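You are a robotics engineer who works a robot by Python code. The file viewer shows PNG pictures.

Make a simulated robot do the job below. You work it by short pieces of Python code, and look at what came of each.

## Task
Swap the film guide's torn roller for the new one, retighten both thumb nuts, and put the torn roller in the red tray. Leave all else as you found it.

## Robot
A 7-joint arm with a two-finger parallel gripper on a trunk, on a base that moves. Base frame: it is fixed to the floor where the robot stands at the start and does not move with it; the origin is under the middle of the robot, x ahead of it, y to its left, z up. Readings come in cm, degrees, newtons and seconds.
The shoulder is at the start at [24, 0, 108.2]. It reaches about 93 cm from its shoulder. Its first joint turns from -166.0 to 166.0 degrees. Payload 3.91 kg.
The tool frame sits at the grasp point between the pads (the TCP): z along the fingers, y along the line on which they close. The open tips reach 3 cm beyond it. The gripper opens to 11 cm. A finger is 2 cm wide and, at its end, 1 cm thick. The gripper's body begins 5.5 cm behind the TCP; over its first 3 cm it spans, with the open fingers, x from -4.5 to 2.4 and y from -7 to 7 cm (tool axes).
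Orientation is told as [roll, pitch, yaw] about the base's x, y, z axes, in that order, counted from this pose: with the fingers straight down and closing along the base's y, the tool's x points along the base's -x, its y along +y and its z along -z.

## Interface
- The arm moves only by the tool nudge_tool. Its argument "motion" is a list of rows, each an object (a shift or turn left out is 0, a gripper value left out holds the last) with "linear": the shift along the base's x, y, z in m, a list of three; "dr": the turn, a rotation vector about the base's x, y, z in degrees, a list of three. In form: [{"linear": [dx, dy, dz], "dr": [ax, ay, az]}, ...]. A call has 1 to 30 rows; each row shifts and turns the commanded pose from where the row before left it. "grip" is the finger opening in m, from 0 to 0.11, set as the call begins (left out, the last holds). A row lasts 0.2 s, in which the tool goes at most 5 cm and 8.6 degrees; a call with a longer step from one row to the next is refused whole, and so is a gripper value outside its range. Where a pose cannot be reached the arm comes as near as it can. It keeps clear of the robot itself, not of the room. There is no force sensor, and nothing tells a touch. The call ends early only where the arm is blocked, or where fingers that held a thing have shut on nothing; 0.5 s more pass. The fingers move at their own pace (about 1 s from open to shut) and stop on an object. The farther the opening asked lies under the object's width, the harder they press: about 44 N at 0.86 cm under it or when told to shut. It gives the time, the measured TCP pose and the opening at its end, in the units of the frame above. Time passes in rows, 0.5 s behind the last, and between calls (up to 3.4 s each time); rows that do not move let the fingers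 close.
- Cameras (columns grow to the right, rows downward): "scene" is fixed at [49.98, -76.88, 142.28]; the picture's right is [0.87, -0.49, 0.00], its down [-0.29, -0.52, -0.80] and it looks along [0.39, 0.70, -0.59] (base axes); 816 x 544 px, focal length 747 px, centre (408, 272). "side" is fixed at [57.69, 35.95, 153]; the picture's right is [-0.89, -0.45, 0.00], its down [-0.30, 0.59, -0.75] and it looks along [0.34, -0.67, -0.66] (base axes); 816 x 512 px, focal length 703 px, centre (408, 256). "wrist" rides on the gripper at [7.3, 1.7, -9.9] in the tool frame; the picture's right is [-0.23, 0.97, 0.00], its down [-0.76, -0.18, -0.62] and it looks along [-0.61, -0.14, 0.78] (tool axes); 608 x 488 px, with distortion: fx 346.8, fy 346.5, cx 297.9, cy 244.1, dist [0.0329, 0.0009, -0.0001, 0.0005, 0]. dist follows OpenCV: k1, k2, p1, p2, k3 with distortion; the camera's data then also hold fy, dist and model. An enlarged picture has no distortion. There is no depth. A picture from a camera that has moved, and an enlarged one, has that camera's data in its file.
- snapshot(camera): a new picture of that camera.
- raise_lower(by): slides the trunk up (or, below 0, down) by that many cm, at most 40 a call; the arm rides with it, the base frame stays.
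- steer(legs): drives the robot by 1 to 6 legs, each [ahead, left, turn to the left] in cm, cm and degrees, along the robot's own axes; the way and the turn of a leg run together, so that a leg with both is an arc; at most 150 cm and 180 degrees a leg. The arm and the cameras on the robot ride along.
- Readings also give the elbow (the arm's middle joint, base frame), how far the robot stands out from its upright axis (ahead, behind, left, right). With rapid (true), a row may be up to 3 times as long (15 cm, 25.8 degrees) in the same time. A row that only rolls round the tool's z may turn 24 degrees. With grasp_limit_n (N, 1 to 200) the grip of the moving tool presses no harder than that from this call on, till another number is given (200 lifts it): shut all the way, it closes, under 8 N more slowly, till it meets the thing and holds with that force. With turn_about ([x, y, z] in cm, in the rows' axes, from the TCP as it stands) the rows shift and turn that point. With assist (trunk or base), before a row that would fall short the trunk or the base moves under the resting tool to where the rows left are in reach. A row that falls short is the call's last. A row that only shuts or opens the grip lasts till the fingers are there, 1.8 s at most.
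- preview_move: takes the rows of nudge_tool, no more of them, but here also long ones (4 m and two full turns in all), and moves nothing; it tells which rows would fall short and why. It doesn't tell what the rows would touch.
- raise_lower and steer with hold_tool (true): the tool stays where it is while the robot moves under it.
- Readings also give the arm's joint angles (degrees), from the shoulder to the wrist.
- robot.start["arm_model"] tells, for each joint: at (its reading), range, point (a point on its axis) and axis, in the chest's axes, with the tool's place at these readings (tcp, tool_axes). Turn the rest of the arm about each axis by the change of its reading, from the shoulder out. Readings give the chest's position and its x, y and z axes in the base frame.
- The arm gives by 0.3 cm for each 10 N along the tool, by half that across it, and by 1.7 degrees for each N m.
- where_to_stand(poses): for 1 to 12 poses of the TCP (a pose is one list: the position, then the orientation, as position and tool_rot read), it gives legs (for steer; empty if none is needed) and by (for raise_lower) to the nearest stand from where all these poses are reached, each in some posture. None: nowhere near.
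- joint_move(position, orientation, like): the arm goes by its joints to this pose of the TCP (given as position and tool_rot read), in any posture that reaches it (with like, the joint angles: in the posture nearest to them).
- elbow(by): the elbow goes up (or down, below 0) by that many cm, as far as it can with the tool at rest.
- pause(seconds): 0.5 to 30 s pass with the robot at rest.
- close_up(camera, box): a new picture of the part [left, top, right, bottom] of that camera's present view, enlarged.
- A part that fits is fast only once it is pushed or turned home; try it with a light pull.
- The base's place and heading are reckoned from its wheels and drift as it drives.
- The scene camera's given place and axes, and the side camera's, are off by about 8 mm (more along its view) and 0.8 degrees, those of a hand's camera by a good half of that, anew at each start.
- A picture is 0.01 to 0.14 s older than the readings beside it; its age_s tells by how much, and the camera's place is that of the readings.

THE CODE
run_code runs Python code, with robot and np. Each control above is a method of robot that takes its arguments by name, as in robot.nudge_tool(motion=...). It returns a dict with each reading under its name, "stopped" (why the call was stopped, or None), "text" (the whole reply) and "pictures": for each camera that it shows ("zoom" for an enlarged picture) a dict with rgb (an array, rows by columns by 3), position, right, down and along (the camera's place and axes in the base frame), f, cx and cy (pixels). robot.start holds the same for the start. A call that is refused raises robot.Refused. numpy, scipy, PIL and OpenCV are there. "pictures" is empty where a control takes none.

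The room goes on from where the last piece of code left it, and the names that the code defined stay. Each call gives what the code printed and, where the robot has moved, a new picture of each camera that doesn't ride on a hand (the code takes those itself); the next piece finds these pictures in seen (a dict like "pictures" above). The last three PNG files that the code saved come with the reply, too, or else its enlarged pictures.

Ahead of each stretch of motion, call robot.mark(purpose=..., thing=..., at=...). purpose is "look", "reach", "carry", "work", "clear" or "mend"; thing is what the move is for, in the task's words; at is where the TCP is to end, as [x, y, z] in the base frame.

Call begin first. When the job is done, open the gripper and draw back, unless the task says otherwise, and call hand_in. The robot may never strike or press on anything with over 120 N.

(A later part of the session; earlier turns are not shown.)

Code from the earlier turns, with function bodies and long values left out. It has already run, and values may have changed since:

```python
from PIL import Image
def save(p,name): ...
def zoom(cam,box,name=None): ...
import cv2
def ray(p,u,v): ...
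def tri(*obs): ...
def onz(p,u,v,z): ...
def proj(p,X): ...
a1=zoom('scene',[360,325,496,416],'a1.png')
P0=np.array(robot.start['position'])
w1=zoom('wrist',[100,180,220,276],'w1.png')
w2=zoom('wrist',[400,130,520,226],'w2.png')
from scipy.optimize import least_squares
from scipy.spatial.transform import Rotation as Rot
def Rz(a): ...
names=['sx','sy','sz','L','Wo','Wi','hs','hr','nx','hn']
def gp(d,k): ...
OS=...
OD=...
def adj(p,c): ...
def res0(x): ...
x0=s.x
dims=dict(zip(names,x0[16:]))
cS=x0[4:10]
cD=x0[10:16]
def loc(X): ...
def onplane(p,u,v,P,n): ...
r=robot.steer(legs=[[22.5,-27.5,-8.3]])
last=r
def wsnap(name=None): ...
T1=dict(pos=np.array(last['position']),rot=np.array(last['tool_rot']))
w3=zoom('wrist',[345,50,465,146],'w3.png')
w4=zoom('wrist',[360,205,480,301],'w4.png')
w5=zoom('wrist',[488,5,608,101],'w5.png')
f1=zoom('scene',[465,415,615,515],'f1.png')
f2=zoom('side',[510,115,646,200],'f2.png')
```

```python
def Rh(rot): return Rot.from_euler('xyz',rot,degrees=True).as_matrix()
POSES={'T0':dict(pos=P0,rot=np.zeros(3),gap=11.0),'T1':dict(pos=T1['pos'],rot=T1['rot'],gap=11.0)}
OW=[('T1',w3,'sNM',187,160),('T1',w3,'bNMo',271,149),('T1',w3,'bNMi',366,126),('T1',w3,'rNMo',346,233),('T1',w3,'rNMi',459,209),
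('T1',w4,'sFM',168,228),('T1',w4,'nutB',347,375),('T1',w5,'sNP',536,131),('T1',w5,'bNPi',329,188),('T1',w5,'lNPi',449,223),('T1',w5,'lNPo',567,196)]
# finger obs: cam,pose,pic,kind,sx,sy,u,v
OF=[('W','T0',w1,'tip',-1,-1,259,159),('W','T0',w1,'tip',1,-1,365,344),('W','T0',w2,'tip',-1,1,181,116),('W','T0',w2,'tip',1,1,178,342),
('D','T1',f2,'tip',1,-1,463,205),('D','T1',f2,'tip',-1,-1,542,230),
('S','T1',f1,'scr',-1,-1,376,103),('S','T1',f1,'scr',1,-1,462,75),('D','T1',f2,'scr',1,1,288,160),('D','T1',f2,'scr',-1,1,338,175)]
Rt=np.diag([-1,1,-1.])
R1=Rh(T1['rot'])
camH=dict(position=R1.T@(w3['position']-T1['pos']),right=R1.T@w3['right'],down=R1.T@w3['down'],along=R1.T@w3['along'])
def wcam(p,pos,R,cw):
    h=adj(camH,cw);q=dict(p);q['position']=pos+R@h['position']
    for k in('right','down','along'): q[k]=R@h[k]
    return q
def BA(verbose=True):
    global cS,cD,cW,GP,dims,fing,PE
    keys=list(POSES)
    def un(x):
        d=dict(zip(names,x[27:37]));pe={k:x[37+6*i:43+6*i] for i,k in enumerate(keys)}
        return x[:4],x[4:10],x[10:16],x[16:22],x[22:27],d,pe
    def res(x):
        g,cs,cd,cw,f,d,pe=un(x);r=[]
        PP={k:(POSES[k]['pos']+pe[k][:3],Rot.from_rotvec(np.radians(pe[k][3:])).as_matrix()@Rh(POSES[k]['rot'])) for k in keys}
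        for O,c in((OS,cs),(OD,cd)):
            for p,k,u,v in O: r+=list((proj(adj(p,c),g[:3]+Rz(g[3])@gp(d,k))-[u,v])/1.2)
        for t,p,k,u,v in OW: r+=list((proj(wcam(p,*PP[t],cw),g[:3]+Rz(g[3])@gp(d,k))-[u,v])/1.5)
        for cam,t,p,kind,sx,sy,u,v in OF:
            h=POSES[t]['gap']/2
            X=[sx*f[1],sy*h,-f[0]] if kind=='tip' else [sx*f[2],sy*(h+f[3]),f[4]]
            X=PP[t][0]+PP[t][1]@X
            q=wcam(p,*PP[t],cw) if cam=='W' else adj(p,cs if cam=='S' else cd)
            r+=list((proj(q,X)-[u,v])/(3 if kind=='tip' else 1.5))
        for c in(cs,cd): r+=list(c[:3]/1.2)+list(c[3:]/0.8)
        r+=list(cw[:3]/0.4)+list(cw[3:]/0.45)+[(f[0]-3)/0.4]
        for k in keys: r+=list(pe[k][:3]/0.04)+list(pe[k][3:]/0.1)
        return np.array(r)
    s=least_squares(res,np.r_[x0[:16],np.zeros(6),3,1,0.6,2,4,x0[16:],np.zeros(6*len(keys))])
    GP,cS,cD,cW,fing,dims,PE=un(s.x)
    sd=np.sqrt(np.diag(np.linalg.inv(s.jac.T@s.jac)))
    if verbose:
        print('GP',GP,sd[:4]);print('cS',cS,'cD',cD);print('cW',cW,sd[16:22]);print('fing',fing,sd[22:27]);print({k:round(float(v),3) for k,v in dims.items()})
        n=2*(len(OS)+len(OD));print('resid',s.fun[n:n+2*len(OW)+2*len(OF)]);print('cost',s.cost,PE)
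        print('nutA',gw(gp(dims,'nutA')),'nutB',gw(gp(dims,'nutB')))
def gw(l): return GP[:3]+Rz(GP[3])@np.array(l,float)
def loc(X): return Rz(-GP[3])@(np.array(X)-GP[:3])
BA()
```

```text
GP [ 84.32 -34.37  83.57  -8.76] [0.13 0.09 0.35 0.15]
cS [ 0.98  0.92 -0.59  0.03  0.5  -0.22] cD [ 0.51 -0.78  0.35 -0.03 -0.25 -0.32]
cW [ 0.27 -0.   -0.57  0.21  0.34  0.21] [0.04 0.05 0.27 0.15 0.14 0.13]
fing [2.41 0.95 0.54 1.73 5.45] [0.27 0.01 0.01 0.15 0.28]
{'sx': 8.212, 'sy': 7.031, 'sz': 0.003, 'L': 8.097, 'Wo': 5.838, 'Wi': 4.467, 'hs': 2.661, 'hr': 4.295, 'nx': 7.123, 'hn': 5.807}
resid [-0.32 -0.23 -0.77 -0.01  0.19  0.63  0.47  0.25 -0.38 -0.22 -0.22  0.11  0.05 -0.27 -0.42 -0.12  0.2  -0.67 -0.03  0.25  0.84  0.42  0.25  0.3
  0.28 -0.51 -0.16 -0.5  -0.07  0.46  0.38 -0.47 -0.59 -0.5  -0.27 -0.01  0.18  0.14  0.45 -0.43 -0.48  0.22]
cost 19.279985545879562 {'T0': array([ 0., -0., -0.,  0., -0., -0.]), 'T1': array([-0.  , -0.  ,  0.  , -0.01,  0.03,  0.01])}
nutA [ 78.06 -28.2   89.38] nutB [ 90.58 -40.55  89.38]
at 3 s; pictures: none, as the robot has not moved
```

```python
CMD=dict(pos=np.array(last['position'],float),yaw=float(last['tool_rot'][2]))
def path_rows(wps,v=3.5,w=8.0,ease=True,blend=0.0,start=None):
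    # wps: [x,y,z,yaw] absolute; v cm/row ; w deg/row
    P=[np.r_[CMD['pos'],CMD['yaw']] if start is None else np.array(start,float)]+[np.array(q,float) for q in wps]
    if blend>0 and len(P)>2:
        Q=[P[0]]
        for i in range(1,len(P)-1):
            a,b,c=P[i-1],P[i],P[i+1]
            la=np.linalg.norm((b-a)[:3]);lc=np.linalg.norm((c-b)[:3])
            p0=b+(a-b)*min(0.5,blend/max(la,1e-6));p2=b+(c-b)*min(0.5,blend/max(lc,1e-6))
            Q+=[(1-t)**2*p0+2*t*(1-t)*b+t*t*p2 for t in np.linspace(0,1,7)]
        P=Q+[P[-1]]
    P=np.array(P);D=np.diff(P,axis=0)
    seg=np.maximum(np.linalg.norm(D[:,:3],axis=1)/v,np.abs(D[:,3])/w)+1e-9
    S=np.r_[0,np.cumsum(seg)];T=S[-1]
    if ease and T>1.2:
        n=int(np.ceil(T+1.0));wt=np.ones(n);wt[0]=wt[-1]=0.5
    else:
        n=max(1,int(np.ceil(T-1e-6)));wt=np.ones(n)
    s=np.r_[0,np.cumsum(wt)]/wt.sum()*T
    X=np.stack([np.interp(s,S,P[:,i]) for i in range(4)],1)
    return [{'linear':[float(a) for a in d[:3]/100],'dr':[0,0,float(d[3])]} for d in np.diff(X,axis=0)],X[-1]
def show(r):
    print('t',r['clock'],'pos',r['position'],'rot',r['tool_rot'],'gap',r['finger_gap'],'j',r['joint angles'],'stopped',r['stopped'],'| cmd',CMD['pos'],round(CMD['yaw'],1))
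def go(wps,grip=None,lim=None,**kw):
    global last
    rows,end=path_rows(wps,**kw);a={}
    if grip is not None:a['grip']=grip/100
    if lim is not None:a['grasp_limit_n']=lim
    assert len(rows)<=30,len(rows)
    r=robot.nudge_tool(motion=rows,**a);last=r
    CMD['pos']=end[:3].copy();CMD['yaw']=float(end[3]);show(r)
    if r['stopped']: print(r['text'])
    return r
def gripto(g,lim=None):
    global last
    a={} if lim is None else {'grasp_limit_n':lim}
    r=robot.nudge_tool(motion=[{'linear':[0,0,0]}],grip=g/100,**a);last=r;show(r);return r
def regpose(k):
    POSES[k]=dict(pos=np.array(last['position'],float),rot=np.array(last['tool_rot'],float),gap=last['finger_gap'])
nA=gw(gp(dims,'nutA'))
robot.mark(purpose='reach',thing='near thumb nut',at=[nA[0],nA[1],nA[2]+fing[0]-1.0])
r=go([[nA[0],nA[1],96.5,-42],[nA[0],nA[1],93.6,-42]],grip=4.4,blend=2)
print(r['text'],r['pictures'].keys())
regpose('T2');W2=wsnap('W2.png')
```

```text
t 4.9 pos [78.16, -28.07, 93.66] rot [0.2, 0.0, -42.2] gap 4.39 j [-82.9, 88.7, 78.6, 134.0, 83.1, 99.1, 162.5] stopped None | cmd [ 78.06 -28.2   93.6 ] -42.0
clock: 4.9
position: [78.16, -28.07, 93.66]
tool_rot: [0.2, 0.0, -42.2]
finger_gap: 4.39
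joint angles: [-82.9, 88.7, 78.6, 134.0, 83.1, 99.1, 162.5]
elbow: [57.31, 0.68, 108.07]
joints allow a turn about the tool's z of: [10.0, -300.0]
trunk travel left (down, up): [-59.7, 8.6]
robot x, y, heading: [20.39, -29.66, -8.2]
stands out: [61.8, 34.0, 42.1, 34.0]
chest position: [34.5, -31.56, 108.14]
chest axes: [[0.9896, -0.144, 0.0], [0.144, 0.9896, 0.0], [0.0, 0.0, 1.0]] dict_keys([])
at 5 s; pictures: scene, side, W2.png
```

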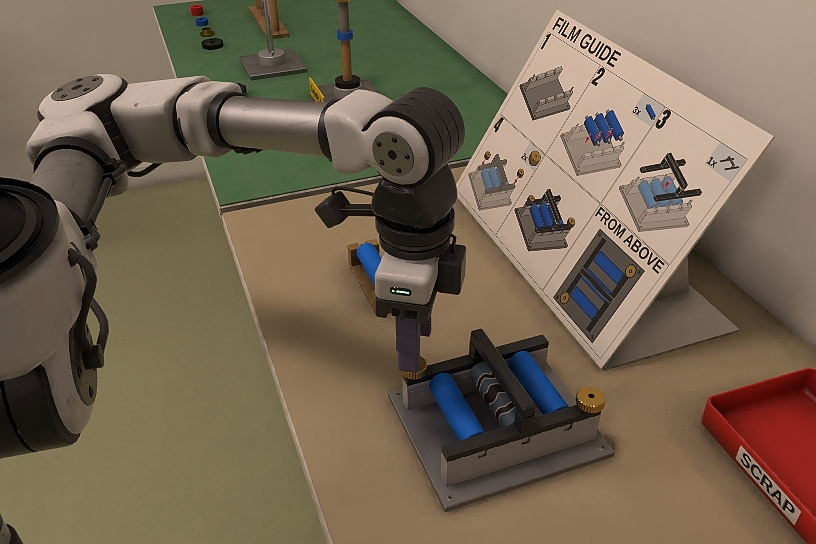

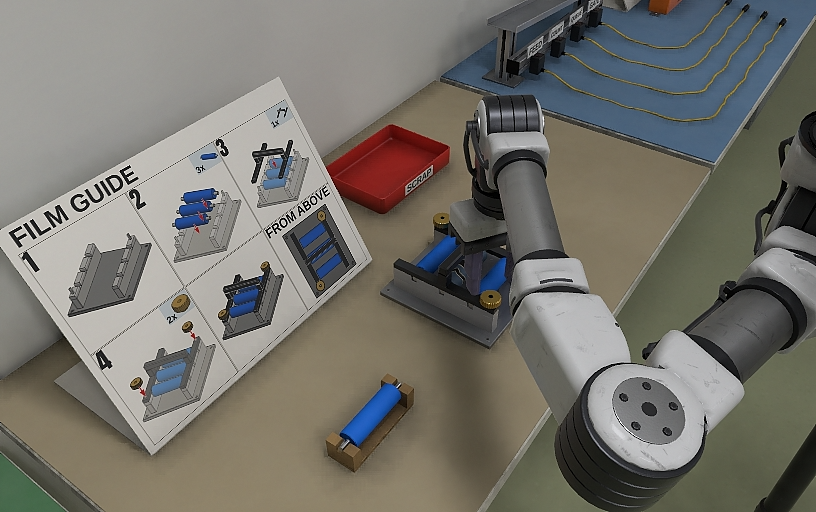

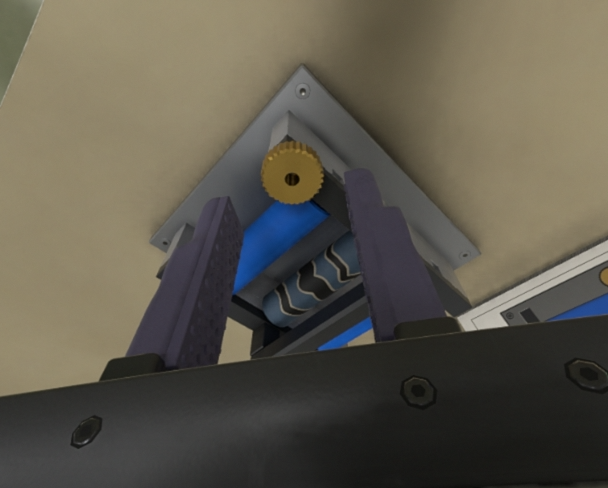

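```python
w6=zoom('wrist',[205,70,385,214],'w6.png');w7=zoom('wrist',[140,180,260,276],'w7.png');w8=zoom('wrist',[400,205,520,301],'w8.png')
def wc(p,t): return wcam(p,POSES[t]['pos'],Rh(POSES[t]['rot']),cW)
for p,k in((w6,'nutA'),(w6,'sNP'),(w6,'bNPo'),(w7,'sNM'),(w8,'sFP')): print(k,proj(wc(p,'T2'),gw(gp(dims,k))))
print(w6['position'],wcam(w6,POSES['T2']['pos'],Rh(POSES['T2']['rot']),np.zeros(6))['position'])
```

```text
nutA [279.59 381.17]
sNP [316.    84.82]
bNPo [270.58 145.78]
sNM [112.36 333.62]
sFP [312.51 264.17]
[ 73.94 -21.79 103.46] [ 74.   -21.78 103.6 ]
at 5 s; pictures: w6.png, w7.png, w8.png
```

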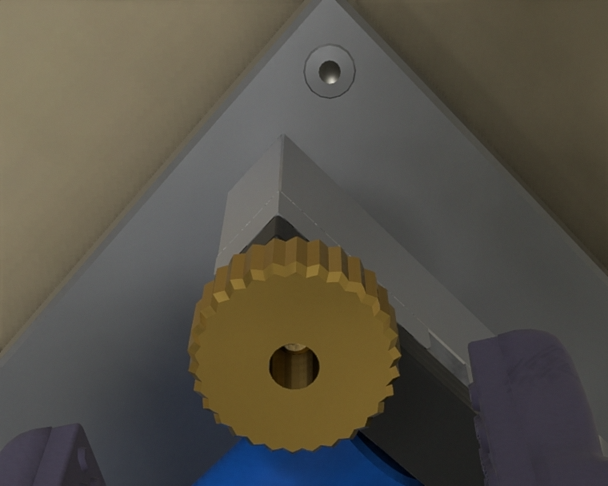

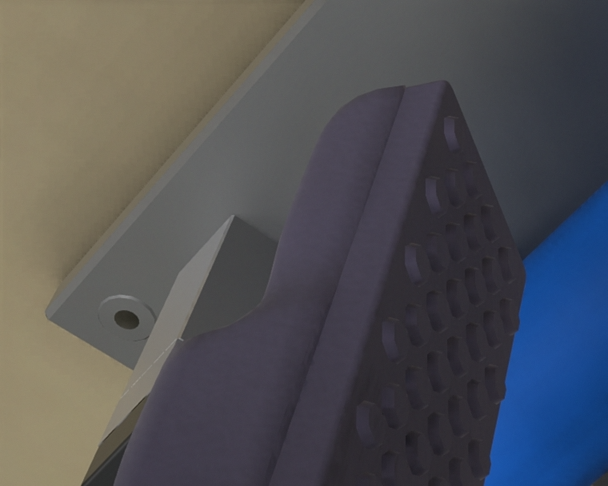

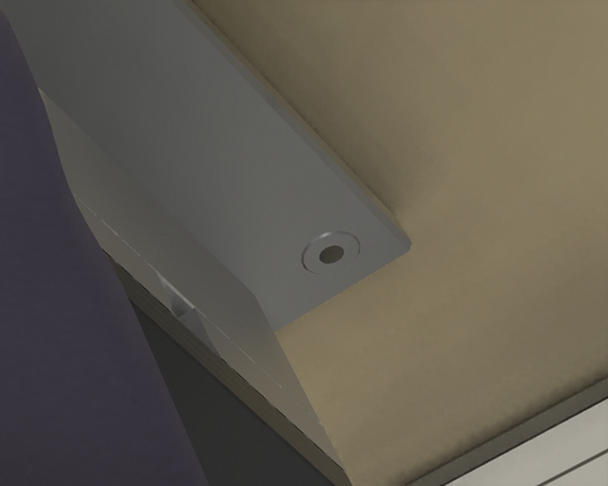

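```python
f3=zoom('scene',[345,300,481,391],'f3.png');f4=zoom('side',[420,230,556,315],'f4.png')
```

```text
at 5 s; pictures: f3.png, f4.png
```

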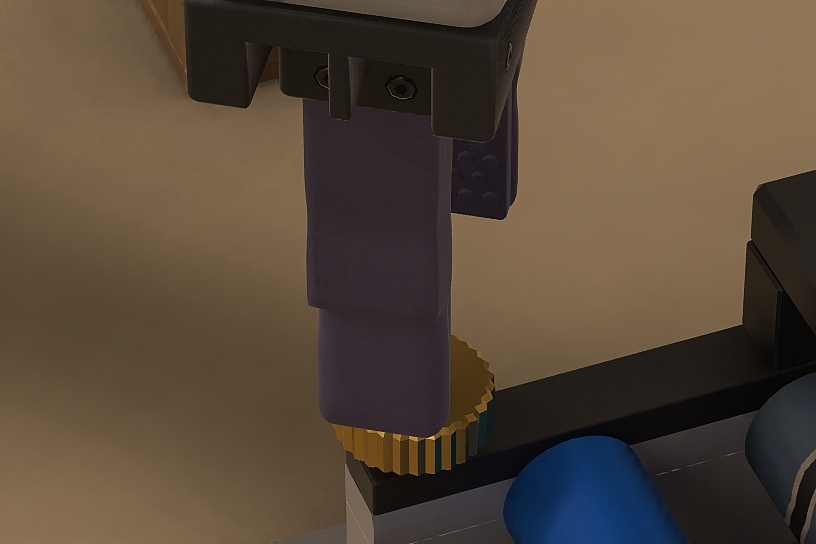

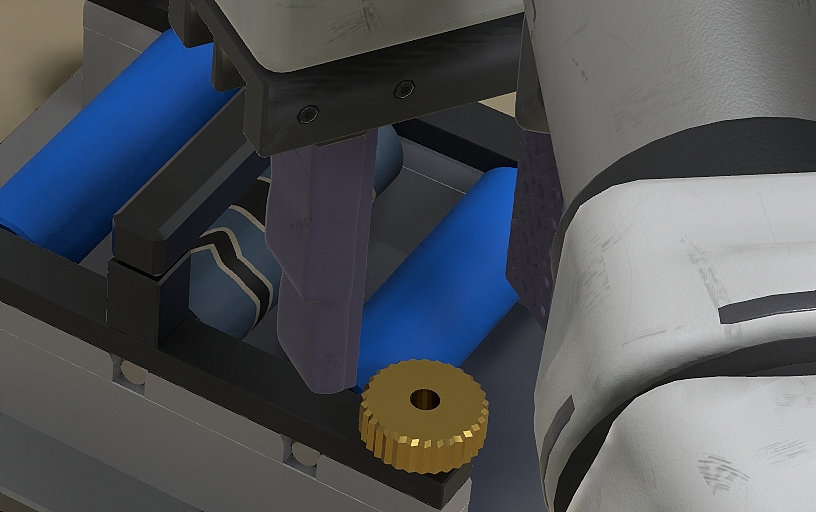

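```python
def pose_from_pic(p):
    A=np.stack([p[k] for k in('right','down','along')],1);B=np.stack([camH[k] for k in('right','down','along')],1)
    R=Rot.from_matrix(A@np.linalg.inv(B));return p['position']-R.as_matrix()@camH['position'],R.as_euler('xyz',degrees=True)
print(pose_from_pic(w6),pose_from_pic(W2),pose_from_pic(w1),P0)
def regpic(k,p):
    a,b=pose_from_pic(p);POSES[k]=dict(pos=a,rot=b,gap=last['finger_gap']);print(k,POSES[k])
regpic('T2',w6)
OW+=[('T2',w6,'nutA',294,366),('T2',w6,'sNP',329,71),('T2',w6,'bNPo',283,133),('T2',w7,'sNM',126,319),('T2',w7,'bNMi',234,214),('T2',w8,'sFP',331,254)]
OF+=[('W','T2',w7,'tip',-1,-1,448,78),('W','T2',w7,'tip',1,-1,527,271),('W','T2',w6,'tip',-1,1,467,342),
('S','T2',f3,'scr',1,-1,401,88),('S','T2',f3,'tip',1,1,506,220),('D','T2',f4,'tip',-1,1,355,389),('D','T2',f4,'tip',1,-1,505,275)]
BA()
```

```text
(array([ 78.09, -28.08,  93.53]), array([  0.15,  -0.01, -42.21])) (array([ 78.09, -28.08,  93.53]), array([  0.15,  -0.01, -42.21])) (array([ 54.86,  -9.16, 101.87]), array([ 0.15, -0.01,  0.13])) [ 54.79  -8.97 101.86]
T2 {'pos': array([ 78.09, -28.08,  93.53]), 'rot': array([  0.15,  -0.01, -42.21]), 'gap': 4.39}
GP [ 84.37 -34.23  83.33  -8.67] [0.04 0.04 0.28 0.11]
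cS [ 0.78  0.91 -0.42 -0.09  0.44 -0.19] cD [ 0.16 -0.38  0.65  0.07 -0.3  -0.18]
cW [ 0.27  0.03 -0.58  0.1   0.36  0.26] [0.03 0.03 0.27 0.09 0.11 0.1 ]
fing [2.44 0.96 0.55 1.68 5.36] [0.27 0.01 0.01 0.06 0.27]
{'sx': 8.264, 'sy': 7.065, 'sz': 0.0, 'L': 8.149, 'Wo': 5.867, 'Wi': 4.488, 'hs': 2.683, 'hr': 4.328, 'nx': 7.168, 'hn': 5.845}
resid [-0.05 -0.41 -0.54 -0.22  0.42  0.44  0.59 -0.11 -0.24 -0.56  0.11  0.34  0.24  0.07 -0.75  0.04 -0.02 -0.62 -0.19  0.21  0.75  0.39 -0.39  0.25
  0.01 -0.19 -0.04 -0.45 -0.11  0.01 -1.19  0.31  0.78  0.19  0.12 -0.25  0.19 -0.82 -0.9  -0.12 -0.82  1.09  0.45 -0.97 -0.54 -1.02 -0.63 -0.
  0.4   0.05  0.51 -0.46 -0.06  0.3   1.78 -0.34  1.63  0.47 -1.41  0.4  -1.04  0.11 -1.34 -0.6   1.07 -1.47 -0.86  0.52]
cost 36.72106817407639 {'T0': array([-0.,  0., -0., -0., -0.,  0.]), 'T1': array([-0.01,  0.07, -0.04,  0.05,  0.07,  0.05]), 'T2': array([ 0.01, -0.07,  0.04, -0.04,  0.08,  0.01])}
nutA [ 78.06 -28.03  89.17] nutB [ 90.67 -40.43  89.17]
at 5 s; pictures: none, as the robot has not moved
```

```python
CMD['pos']=np.array([78.10,-28.13,93.58]);CMD['yaw']=-42.1
nA=gw(gp(dims,'nutA'));ZN=nA[2]+fing[0]-0.97
go([[nA[0],nA[1],ZN,-42.1]],v=1.8)
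gripto(0)
w9=zoom('wrist',[205,120,385,264],'w9.png');print(pose_from_pic(w9))
f5=zoom('scene',[345,320,481,411],'f5.png');f6=zoom('side',[420,245,556,330],'f6.png')
regpic('T3',w9);print(proj(wc(w9,'T3'),nA))
```

```text
t 5.8 pos [78.15, -28.13, 90.67] rot [0.2, -0.1, -42.2] gap 4.39 j [-83.4, 86.8, 83.0, 134.8, 87.5, 97.2, 162.6] stopped None | cmd [ 78.06 -28.03  90.64] -42.1
t 7.2 pos [78.15, -28.02, 90.57] rot [0.3, -0.1, -42.1] gap 2.63 j [-83.4, 86.8, 83.0, 134.7, 87.6, 97.2, 162.6] stopped None | cmd [ 78.06 -28.03  90.64] -42.1
(array([ 77.97, -28.02,  90.69]), array([  0.32,  -0.12, -42.02]))
T3 {'pos': array([ 77.97, -28.02,  90.69]), 'rot': array([  0.32,  -0.12, -42.02]), 'gap': 2.63}
[293.04 334.41]
at 7 s; pictures: scene, side, w9.png, f5.png, f6.png
```

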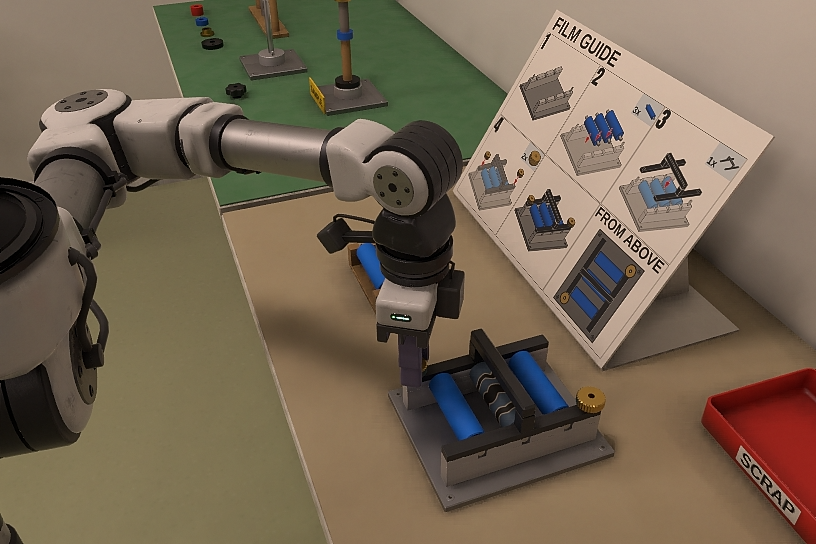

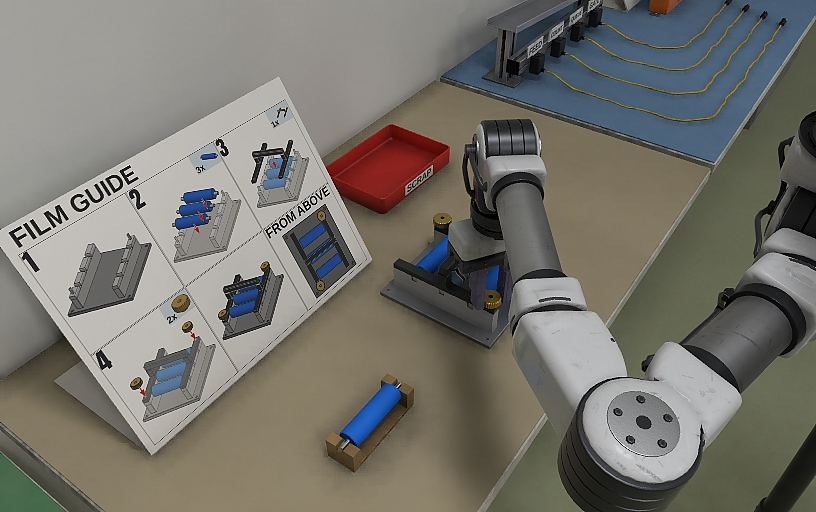

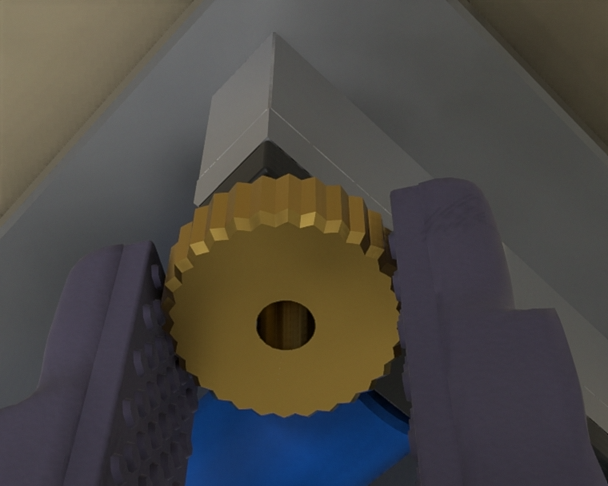

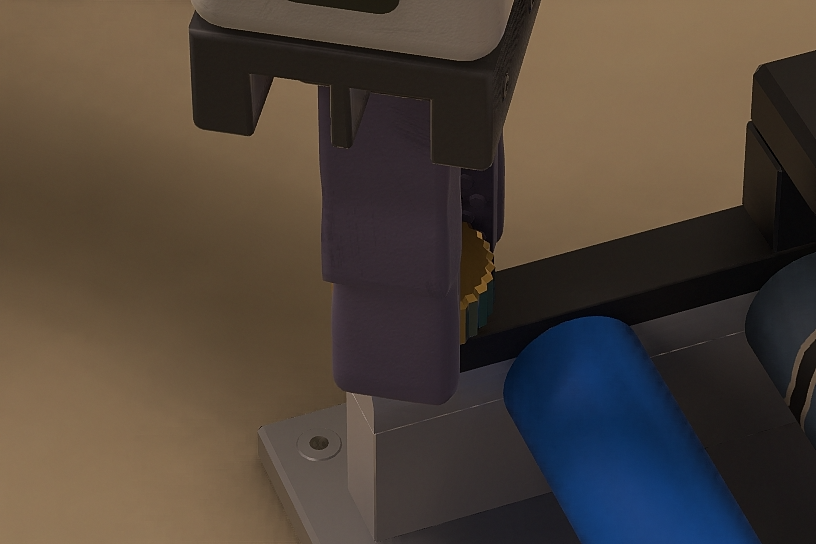

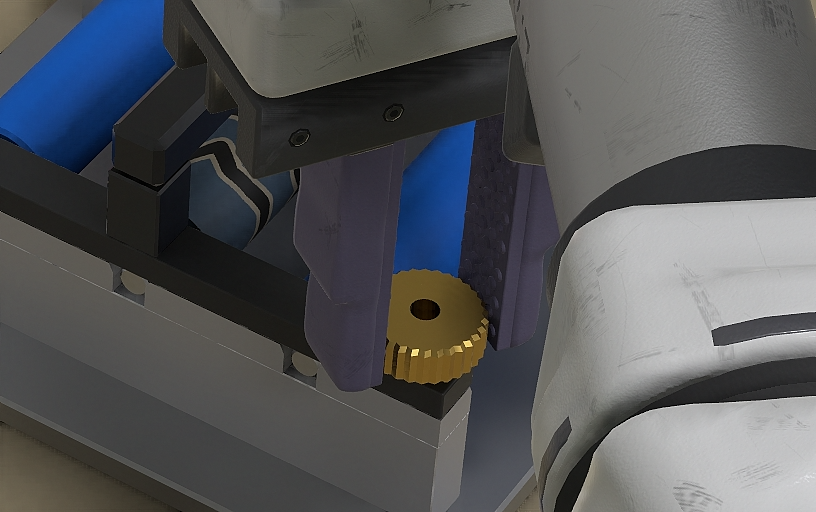

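```python
def inhand(p,u,v,z):
    q=wcam(p,np.zeros(3),np.eye(3),cW);return onz(q,u,v,z)
print('nut in hand',inhand(w9,286,325,-fing[0]+0.97))
def roll(deg,dz=0,grip=None,w=22,lim=None):
    p=CMD['pos']
    return go([[p[0],p[1],p[2]+dz,CMD['yaw']+deg]],w=w,grip=grip,lim=lim)
robot.mark(purpose='work',thing='near thumb nut',at=[nA[0],nA[1],ZN+0.2])
try: roll(322,dz=0.2)
except robot.Refused as e:
    print('refused',e);roll(322)
f7=zoom('scene',[345,320,481,411],'f7.png');f8=zoom('side',[420,245,556,330],'f8.png');w10=zoom('wrist',[205,120,385,264],'w10.png');print(pose_from_pic(w10))
```

```text
nut in hand [-0.1   0.01 -1.47]
t 10.8 pos [78.16, -28.17, 90.73] rot [-0.1, 0.0, -80.2] gap 2.63 j [-84.3, 96.6, 87.0, 134.6, 83.1, 87.5, -158.3] stopped None | cmd [ 78.06 -28.03  90.84] 279.9
(array([ 78.06, -27.87,  90.73]), array([ -0.13,  -0.  , -80.11]))
at 11 s; pictures: scene, side, f7.png, f8.png, w10.png
```

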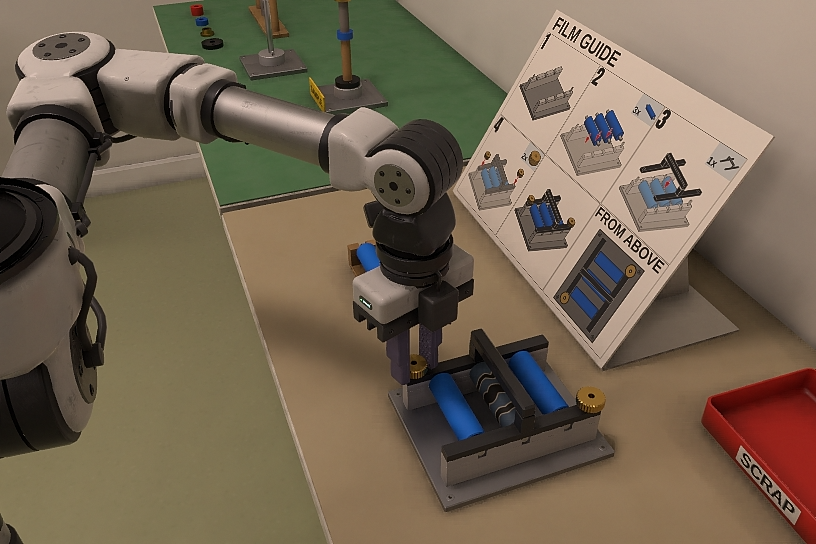

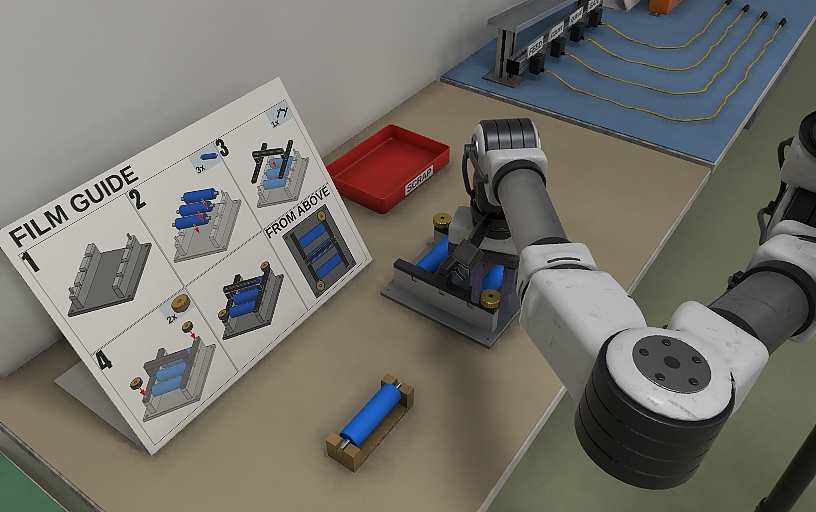

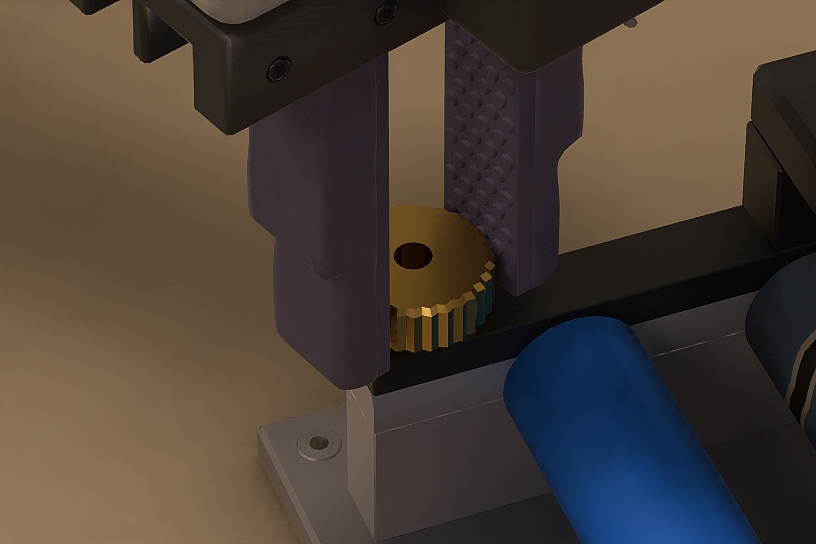

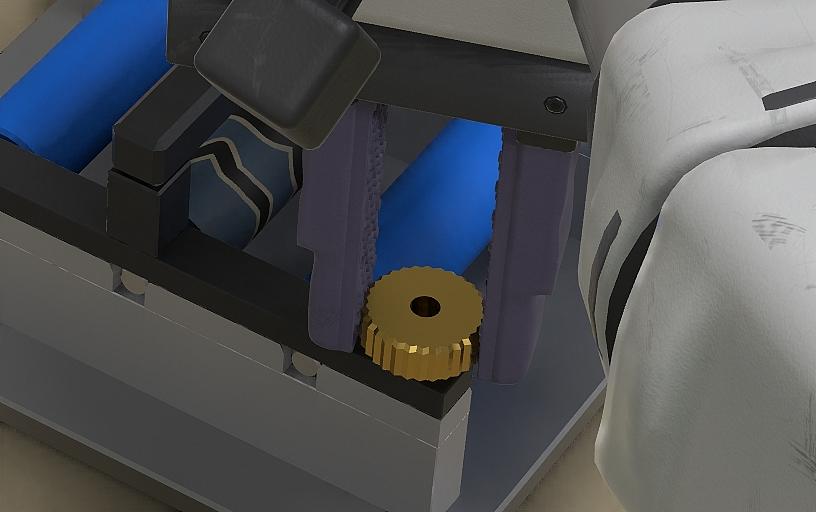

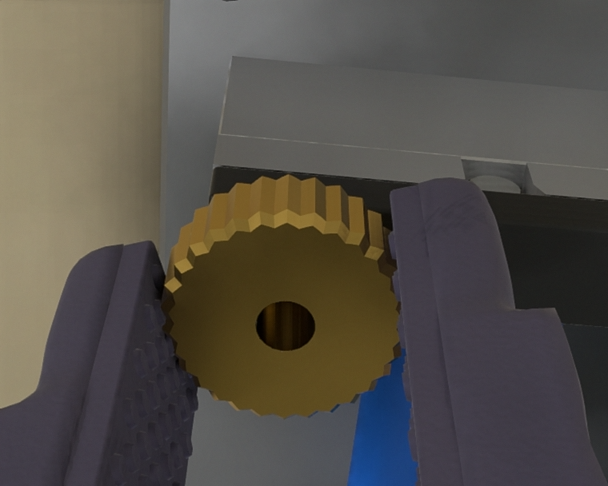

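```python
regpic('T4',w10)
OW+=[('T3',w9,'nutA',286,325),('T3',w9,'bNPo',275,32),('T3',w9,'lNPo',271,109),('T4',w10,'bNPo',232,56),('T4',w10,'lNPo',220,134)]
OF+=[('W','T3',w9,'tip',-1,-1,152,239),('W','T3',w9,'tip',-1,1,390,190),('D','T3',f6,'tip',-1,1,381,386),('D','T3',f6,'tip',-1,-1,497,351),('D','T4',f8,'tip',-1,-1,478,380),('S','T4',f7,'tip',1,1,514,297)]
BA()
def crop(p,box,s,name,gain=1):
    im=np.clip(np.asarray(p['rgb']).astype(float)*gain,0,255).astype(np.uint8)
    Image.fromarray(im).crop(box).resize(((box[2]-box[0])*s,(box[3]-box[1])*s),Image.BICUBIC).save(name)
crop(w6,(254,326,334,406),8,'c.png',1.8)
def hole(p,u,v,rad=34):
    im=np.asarray(p['rgb']).astype(float);u=int(round(u));v=int(round(v))
    g=im[v-rad:v+rad+1,u-rad:u+rad+1,0]
    yy,xx=np.mgrid[-rad:rad+1,-rad:rad+1]
    ring=np.median(g[(np.hypot(xx,yy*1.3)>rad*0.8)&(np.hypot(xx,yy*1.3)<rad)])
    m=((g<ring*0.72)&(np.hypot(xx,yy)<rad)).astype(np.uint8)
    m=cv2.morphologyEx(m,cv2.MORPH_OPEN,np.ones((3,3),np.uint8))
    h=cv2.convexHull(cv2.findNonZero(m));M=cv2.moments(h)
    return u-rad+M['m10']/M['m00'],v-rad+M['m01']/M['m00'],M['m00']
print(hole(a1,323,229),hole(f7,413,256),hole(f6,425,309),hole(f8,425,306))
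```

```text
T4 {'pos': array([ 78.06, -27.87,  90.73]), 'rot': array([ -0.13,  -0.  , -80.11]), 'gap': 2.63}
GP [ 84.34 -34.15  83.26  -8.59] [0.03 0.03 0.27 0.1 ]
cS [ 0.79  0.87 -0.45 -0.06  0.44 -0.1 ] cD [ 0.08 -0.3   0.7   0.1  -0.27 -0.12]
cW [ 0.26  0.02 -0.62  0.13  0.37  0.33] [0.03 0.03 0.27 0.08 0.1  0.09]
fing [2.49 0.96 0.55 1.68 5.31] [0.27 0.01 0.01 0.06 0.27]
{'sx': 8.27, 'sy': 7.072, 'sz': -0.001, 'L': 8.155, 'Wo': 5.875, 'Wi': 4.493, 'hs': 2.684, 'hr': 4.331, 'nx': 7.178, 'hn': 5.848}
resid [ 0.04 -0.47 -0.57 -0.21  0.47  0.43  0.71 -0.27 -0.01 -0.74  0.07  0.47  0.3   0.17 -0.97  0.12 -0.07 -0.57 -0.18  0.15  0.8   0.32 -0.35 -0.39
  0.08 -0.38  0.1  -0.67 -0.27  0.16 -1.31  0.44  0.9   0.16  0.72  0.63 -0.02  0.01 -0.23 -0.27  0.03  0.33  0.03  0.87  0.03 -0.67  0.14 -0.97
 -1.16 -0.11 -1.16  1.32  0.46 -0.98 -0.46 -0.99 -0.65 -0.01  0.39  0.11  0.54 -0.54 -0.06  0.24  1.74 -0.66  1.59  0.41 -1.47  0.29 -1.02  0.15
 -1.16 -0.43  1.18 -1.43 -0.8   0.53  1.68 -0.44 -2.05  0.38  1.79 -1.27 -0.76  0.07 -1.64 -0.7  -1.13 -1.19]
cost 58.529442053864116 {'T0': array([ 0.,  0.,  0., -0.,  0., -0.]), 'T1': array([-0.02,  0.1 , -0.05,  0.06,  0.09,  0.07]), 'T2': array([-0.02,  0.  ,  0.04, -0.03,  0.1 ,  0.02]), 'T3': array([ 0.07,  0.03,  0.  ,  0.  , -0.  , -0.  ]), 'T4': array([-0.03, -0.14,  0.  , -0.06,  0.01,  0.01])}
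nutA [ 78.02 -27.95  89.11] nutB [ 90.67 -40.35  89.11]
(322.9785079561893, 229.24426534407934, 806.5) (402.69218187765784, 255.95115036528188, 1528.5) (424.62586445366526, 309.0809128630705, 482.0) (424.7638888888889, 306.1638888888889, 480.0)
at 11 s; pictures: c.png
```

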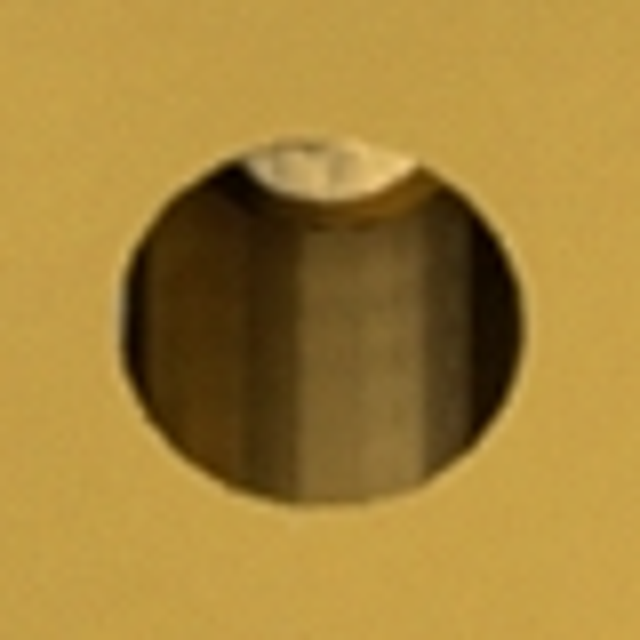

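```python
def gogrip(g,wps,lim=None,**kw):
    # first let the fingers arrive, then move - one call
    global last
    rows,end=path_rows(wps,**kw);a={} if lim is None else {'grasp_limit_n':lim}
    r=robot.nudge_tool(motion=[{'linear':[0,0,0]}]+rows,grip=g/100,**a);last=r
    CMD['pos']=end[:3].copy();CMD['yaw']=float(end[3]);show(r)
    if r['stopped']: print(r['text'])
    return r
nA=gw(gp(dims,'nutA'));AX=[78.03,-27.97]
def nutheight(p,c,N,u,v):
    q=adj(p,c);s=least_squares(lambda h:proj(q,N+[0,0,h[0]])-[u,v],[0.]);return round(float(s.x[0]),3),s.fun
print(nutheight(f6,cD,nA,*hole(f6,425,309)[:2]),nutheight(f8,cD,nA,*hole(f8,425,306)[:2]))
t0=last['clock']
gogrip(3.7,[[*AX,ZN+0.09,CMD['yaw']-322]],w=23)
f9=zoom('side',[420,245,556,330],'f9.png');print(nutheight(f9,cD,nA,*hole(f9,425,306)[:2]))
```

```text
(0.009, array([0.54, 0.05])) (0.097, array([0.69, 0.07]))
t 14.9 pos [78.25, -28.21, 90.72] rot [0.0, 0.2, -42.2] gap 3.73 j [-83.2, 86.7, 83.3, 134.7, 87.6, 97.2, 162.5] stopped None | cmd [ 78.03 -27.97  90.73] -42.1
(0.098, array([0.53, 0.05]))
at 15 s; pictures: scene, side, f9.png
```

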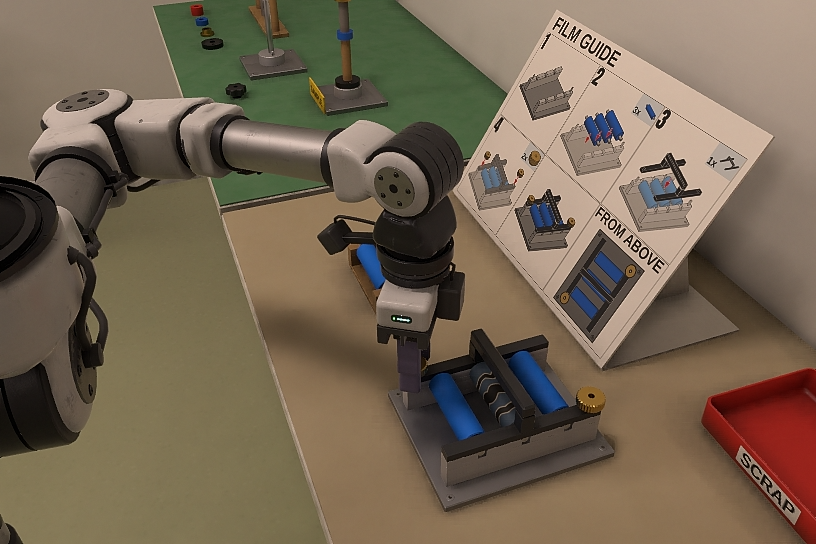

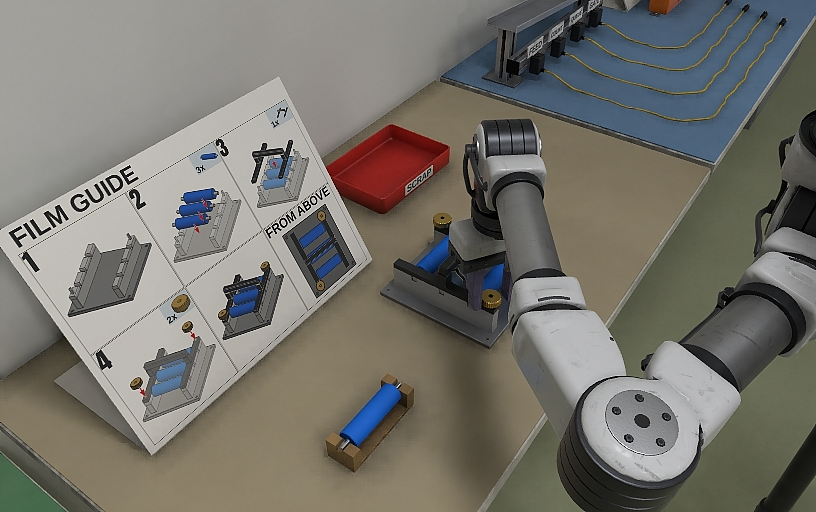

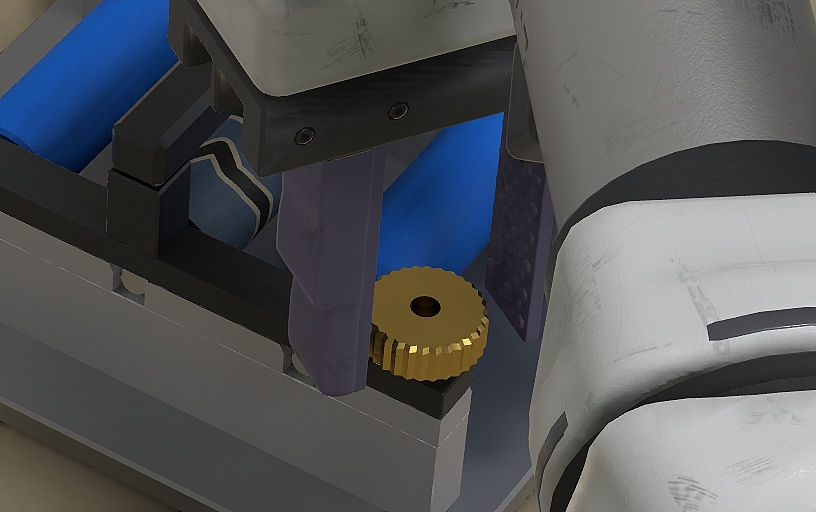

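```python
w11=zoom('wrist',[205,120,385,264],'w11.png');print(pose_from_pic(w11));print(last['text'])
h=hole(w11,286,325,rad=55);print(h,inhand(w11,h[0],h[1],-1.57),inhand(w9,*hole(w9,286,325,rad=55)[:2],-1.57))
AM=robot.start['arm_model']
def fk(r):
    R=np.eye(3);t=np.zeros(3)
    for q,q0,p,a in zip(r['joint angles'],AM['at'],AM['point'],AM['axis']):
        a=np.array(a)/np.linalg.norm(a);Ri=Rot.from_rotvec(np.radians(q-q0)*a).as_matrix();p=np.array(p)
        t=t+R@(p-Ri@p);R=R@Ri
    return np.array([34.47,-31.55,108.15])+Rz(-8.28)@(R@np.array(AM['tcp'])+t)
for j in ([-82.9, 88.7, 78.6, 134.0, 83.1, 99.1, 162.5],[-83.4, 86.8, 83.0, 134.8, 87.5, 97.2, 162.6],[-83.4, 86.8, 83.0, 134.7, 87.6, 97.2, 162.6],[-84.3, 96.6, 87.0, 134.6, 83.1, 87.5, -158.3],last['joint angles']): print(fk({'joint angles':j}))
```

```text
(array([ 77.94, -28.24,  90.61]), array([ -0.  ,   0.  , -42.18]))
clock: 14.9
position: [78.25, -28.21, 90.72]
tool_rot: [0.0, 0.2, -42.2]
finger_gap: 3.73
joint angles: [-83.2, 86.7, 83.3, 134.7, 87.6, 97.2, 162.5]
elbow: [57.16, 0.58, 106.32]
joints allow a turn about the tool's z of: [10.0, -330.0]
trunk travel left (down, up): [-59.7, 8.6]
robot x, y, heading: [20.39, -29.66, -8.2]
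stands out: [61.8, 34.0, 42.2, 34.0]
chest position: [34.47, -31.6, 108.09]
chest axes: [[0.9896, -0.144, 0.0], [0.144, 0.9896, 0.0], [0.0, 0.0, 1.0]]
(299.9937997604453, 324.61001902346226, 2365.5) [-0.04  0.15 -1.57] [-0.07 -0.01 -1.57]
[ 78.15 -28.08  93.64]
[ 78.11 -28.13  90.75]
[ 78.19 -28.08  90.76]
[ 78.12 -28.08  90.81]
[ 78.11 -28.22  90.57]
at 15 s; pictures: w11.png
```

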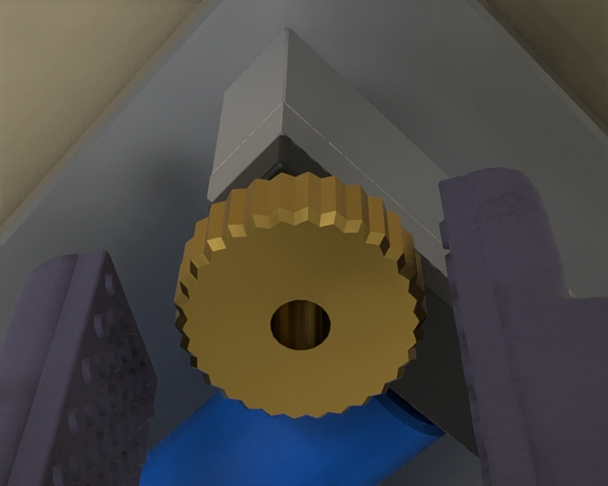

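```python
FKB=np.array([-0.07,0.09,-0.06])
def est(p=None):
    if p is None: p=wsnap()
    return (np.array(last['position'])+pose_from_pic(p)[0]+1.5*(fk(last)+FKB))/3.5
WB=[205,120,385,264]
def sync_on_nut(N,h):
    p=zoom('wrist',WB);e=est(p);u,v,a=hole(p,292,325,rad=58)
    o=inhand(p,u,v,N[2]+h-e[2]);t=N+[0,0,h]-Rz(CMD['yaw'])@o
    print('est',e,'hole',round(u),round(v),a,'nut in hand',o,'true',t)
    assert 1900<a<2800 and np.linalg.norm(t-e)<0.4
    CMD['pos']=t;return p
def hA(name='f.png',v=304):
    p=zoom('side',[420,245,556,330],name);return nutheight(p,cD,nA,*hole(p,425,v)[:2])
sync_on_nut(nA,0.09)
z=CMD['pos'][2];y=CMD['yaw']
gogrip(0,[[nA[0],nA[1],z+0.05,y+60],[nA[0],nA[1],z+0.3,y+322]],w=22)
print(hA(),est())
```

```text
est [ 78.07 -28.18  90.6 ] hole 300 325 2366.0 nut in hand [-0.15  0.18 -1.4 ] true [ 78.01 -28.19  90.6 ]
t 19.3 pos [78.11, -28.25, 90.66] rot [0.0, -0.3, -80.1] gap 2.63 j [-84.5, 97.0, 87.1, 134.7, 82.9, 86.8, -158.4] stopped None | cmd [ 78.02 -27.95  90.9 ] 279.9
(0.187, array([0.49, 0.05])) [ 78.05 -28.07  90.74]
at 19 s; pictures: scene, side, f.png
```

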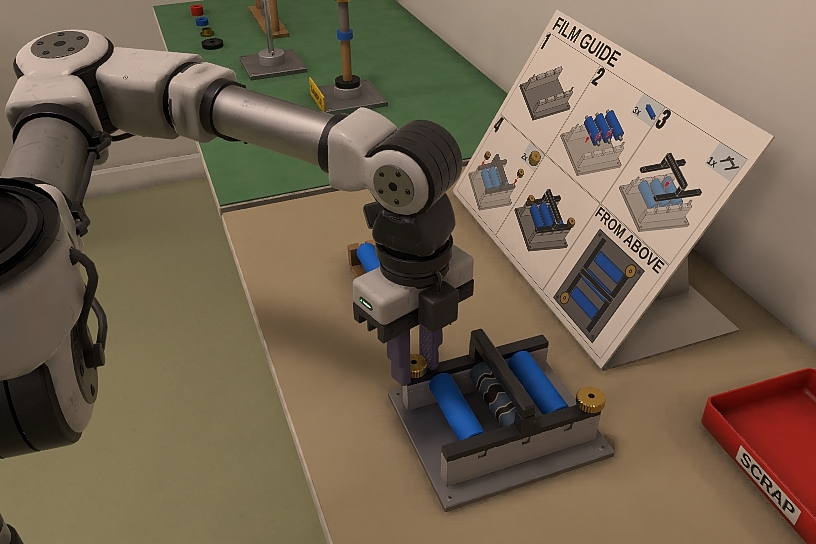

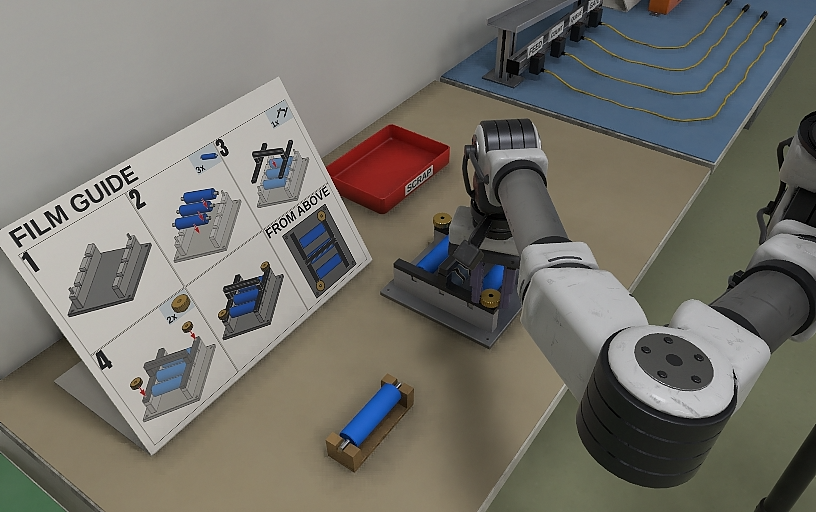

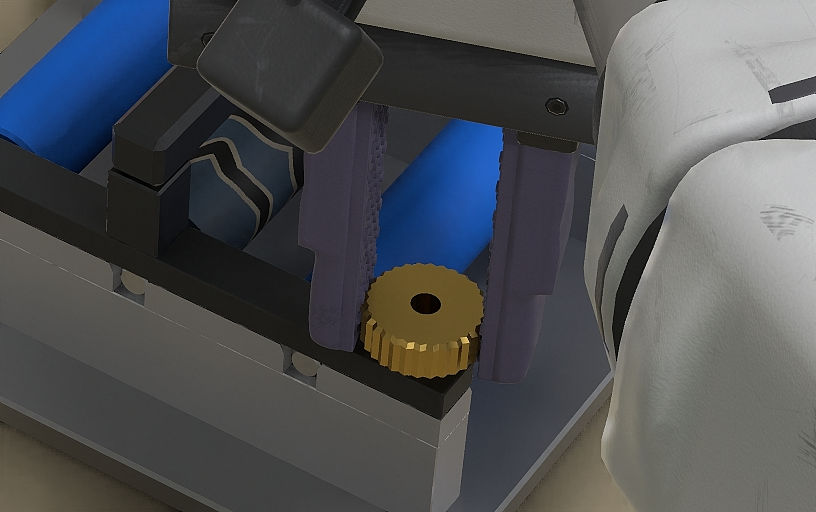

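```python
def stroke_off(N,h,ang=322):
    e=est();CMD['pos']=np.array([N[0],N[1],e[2]])
    gogrip(3.7,[[N[0],N[1],ZN+h,CMD['yaw']-ang]],w=23)
    sync_on_nut(N,h)
    z=CMD['pos'][2];y=CMD['yaw']
    gogrip(0,[[N[0],N[1],z+0.05,y+60],[N[0],N[1],z+0.32,y+ang]],w=22)
stroke_off(nA,0.18)
print(hA(v=300),est())
```

```text
t 23.6 pos [78.18, -27.97, 91.03] rot [-0.2, 0.2, -42.2] gap 3.73 j [-83.4, 87.0, 82.1, 134.4, 86.4, 97.8, 162.9] stopped None | cmd [ 78.02 -27.95  90.82] -42.1
est [ 78.1  -27.95  91.12] hole 287 319 2233.5 nut in hand [ 0.02 -0.02 -1.83] true [ 78.02 -27.93  91.12]
t 27.8 pos [78.16, -28.07, 91.09] rot [-0.2, 0.0, -79.8] gap 2.58 j [-84.5, 97.5, 86.9, 134.5, 82.2, 87.0, -158.5] stopped None | cmd [ 78.02 -27.95  91.44] 279.9
(0.276, array([0.59, 0.06])) [ 78.03 -27.93  91.08]
at 28 s; pictures: scene, side, f.png
```

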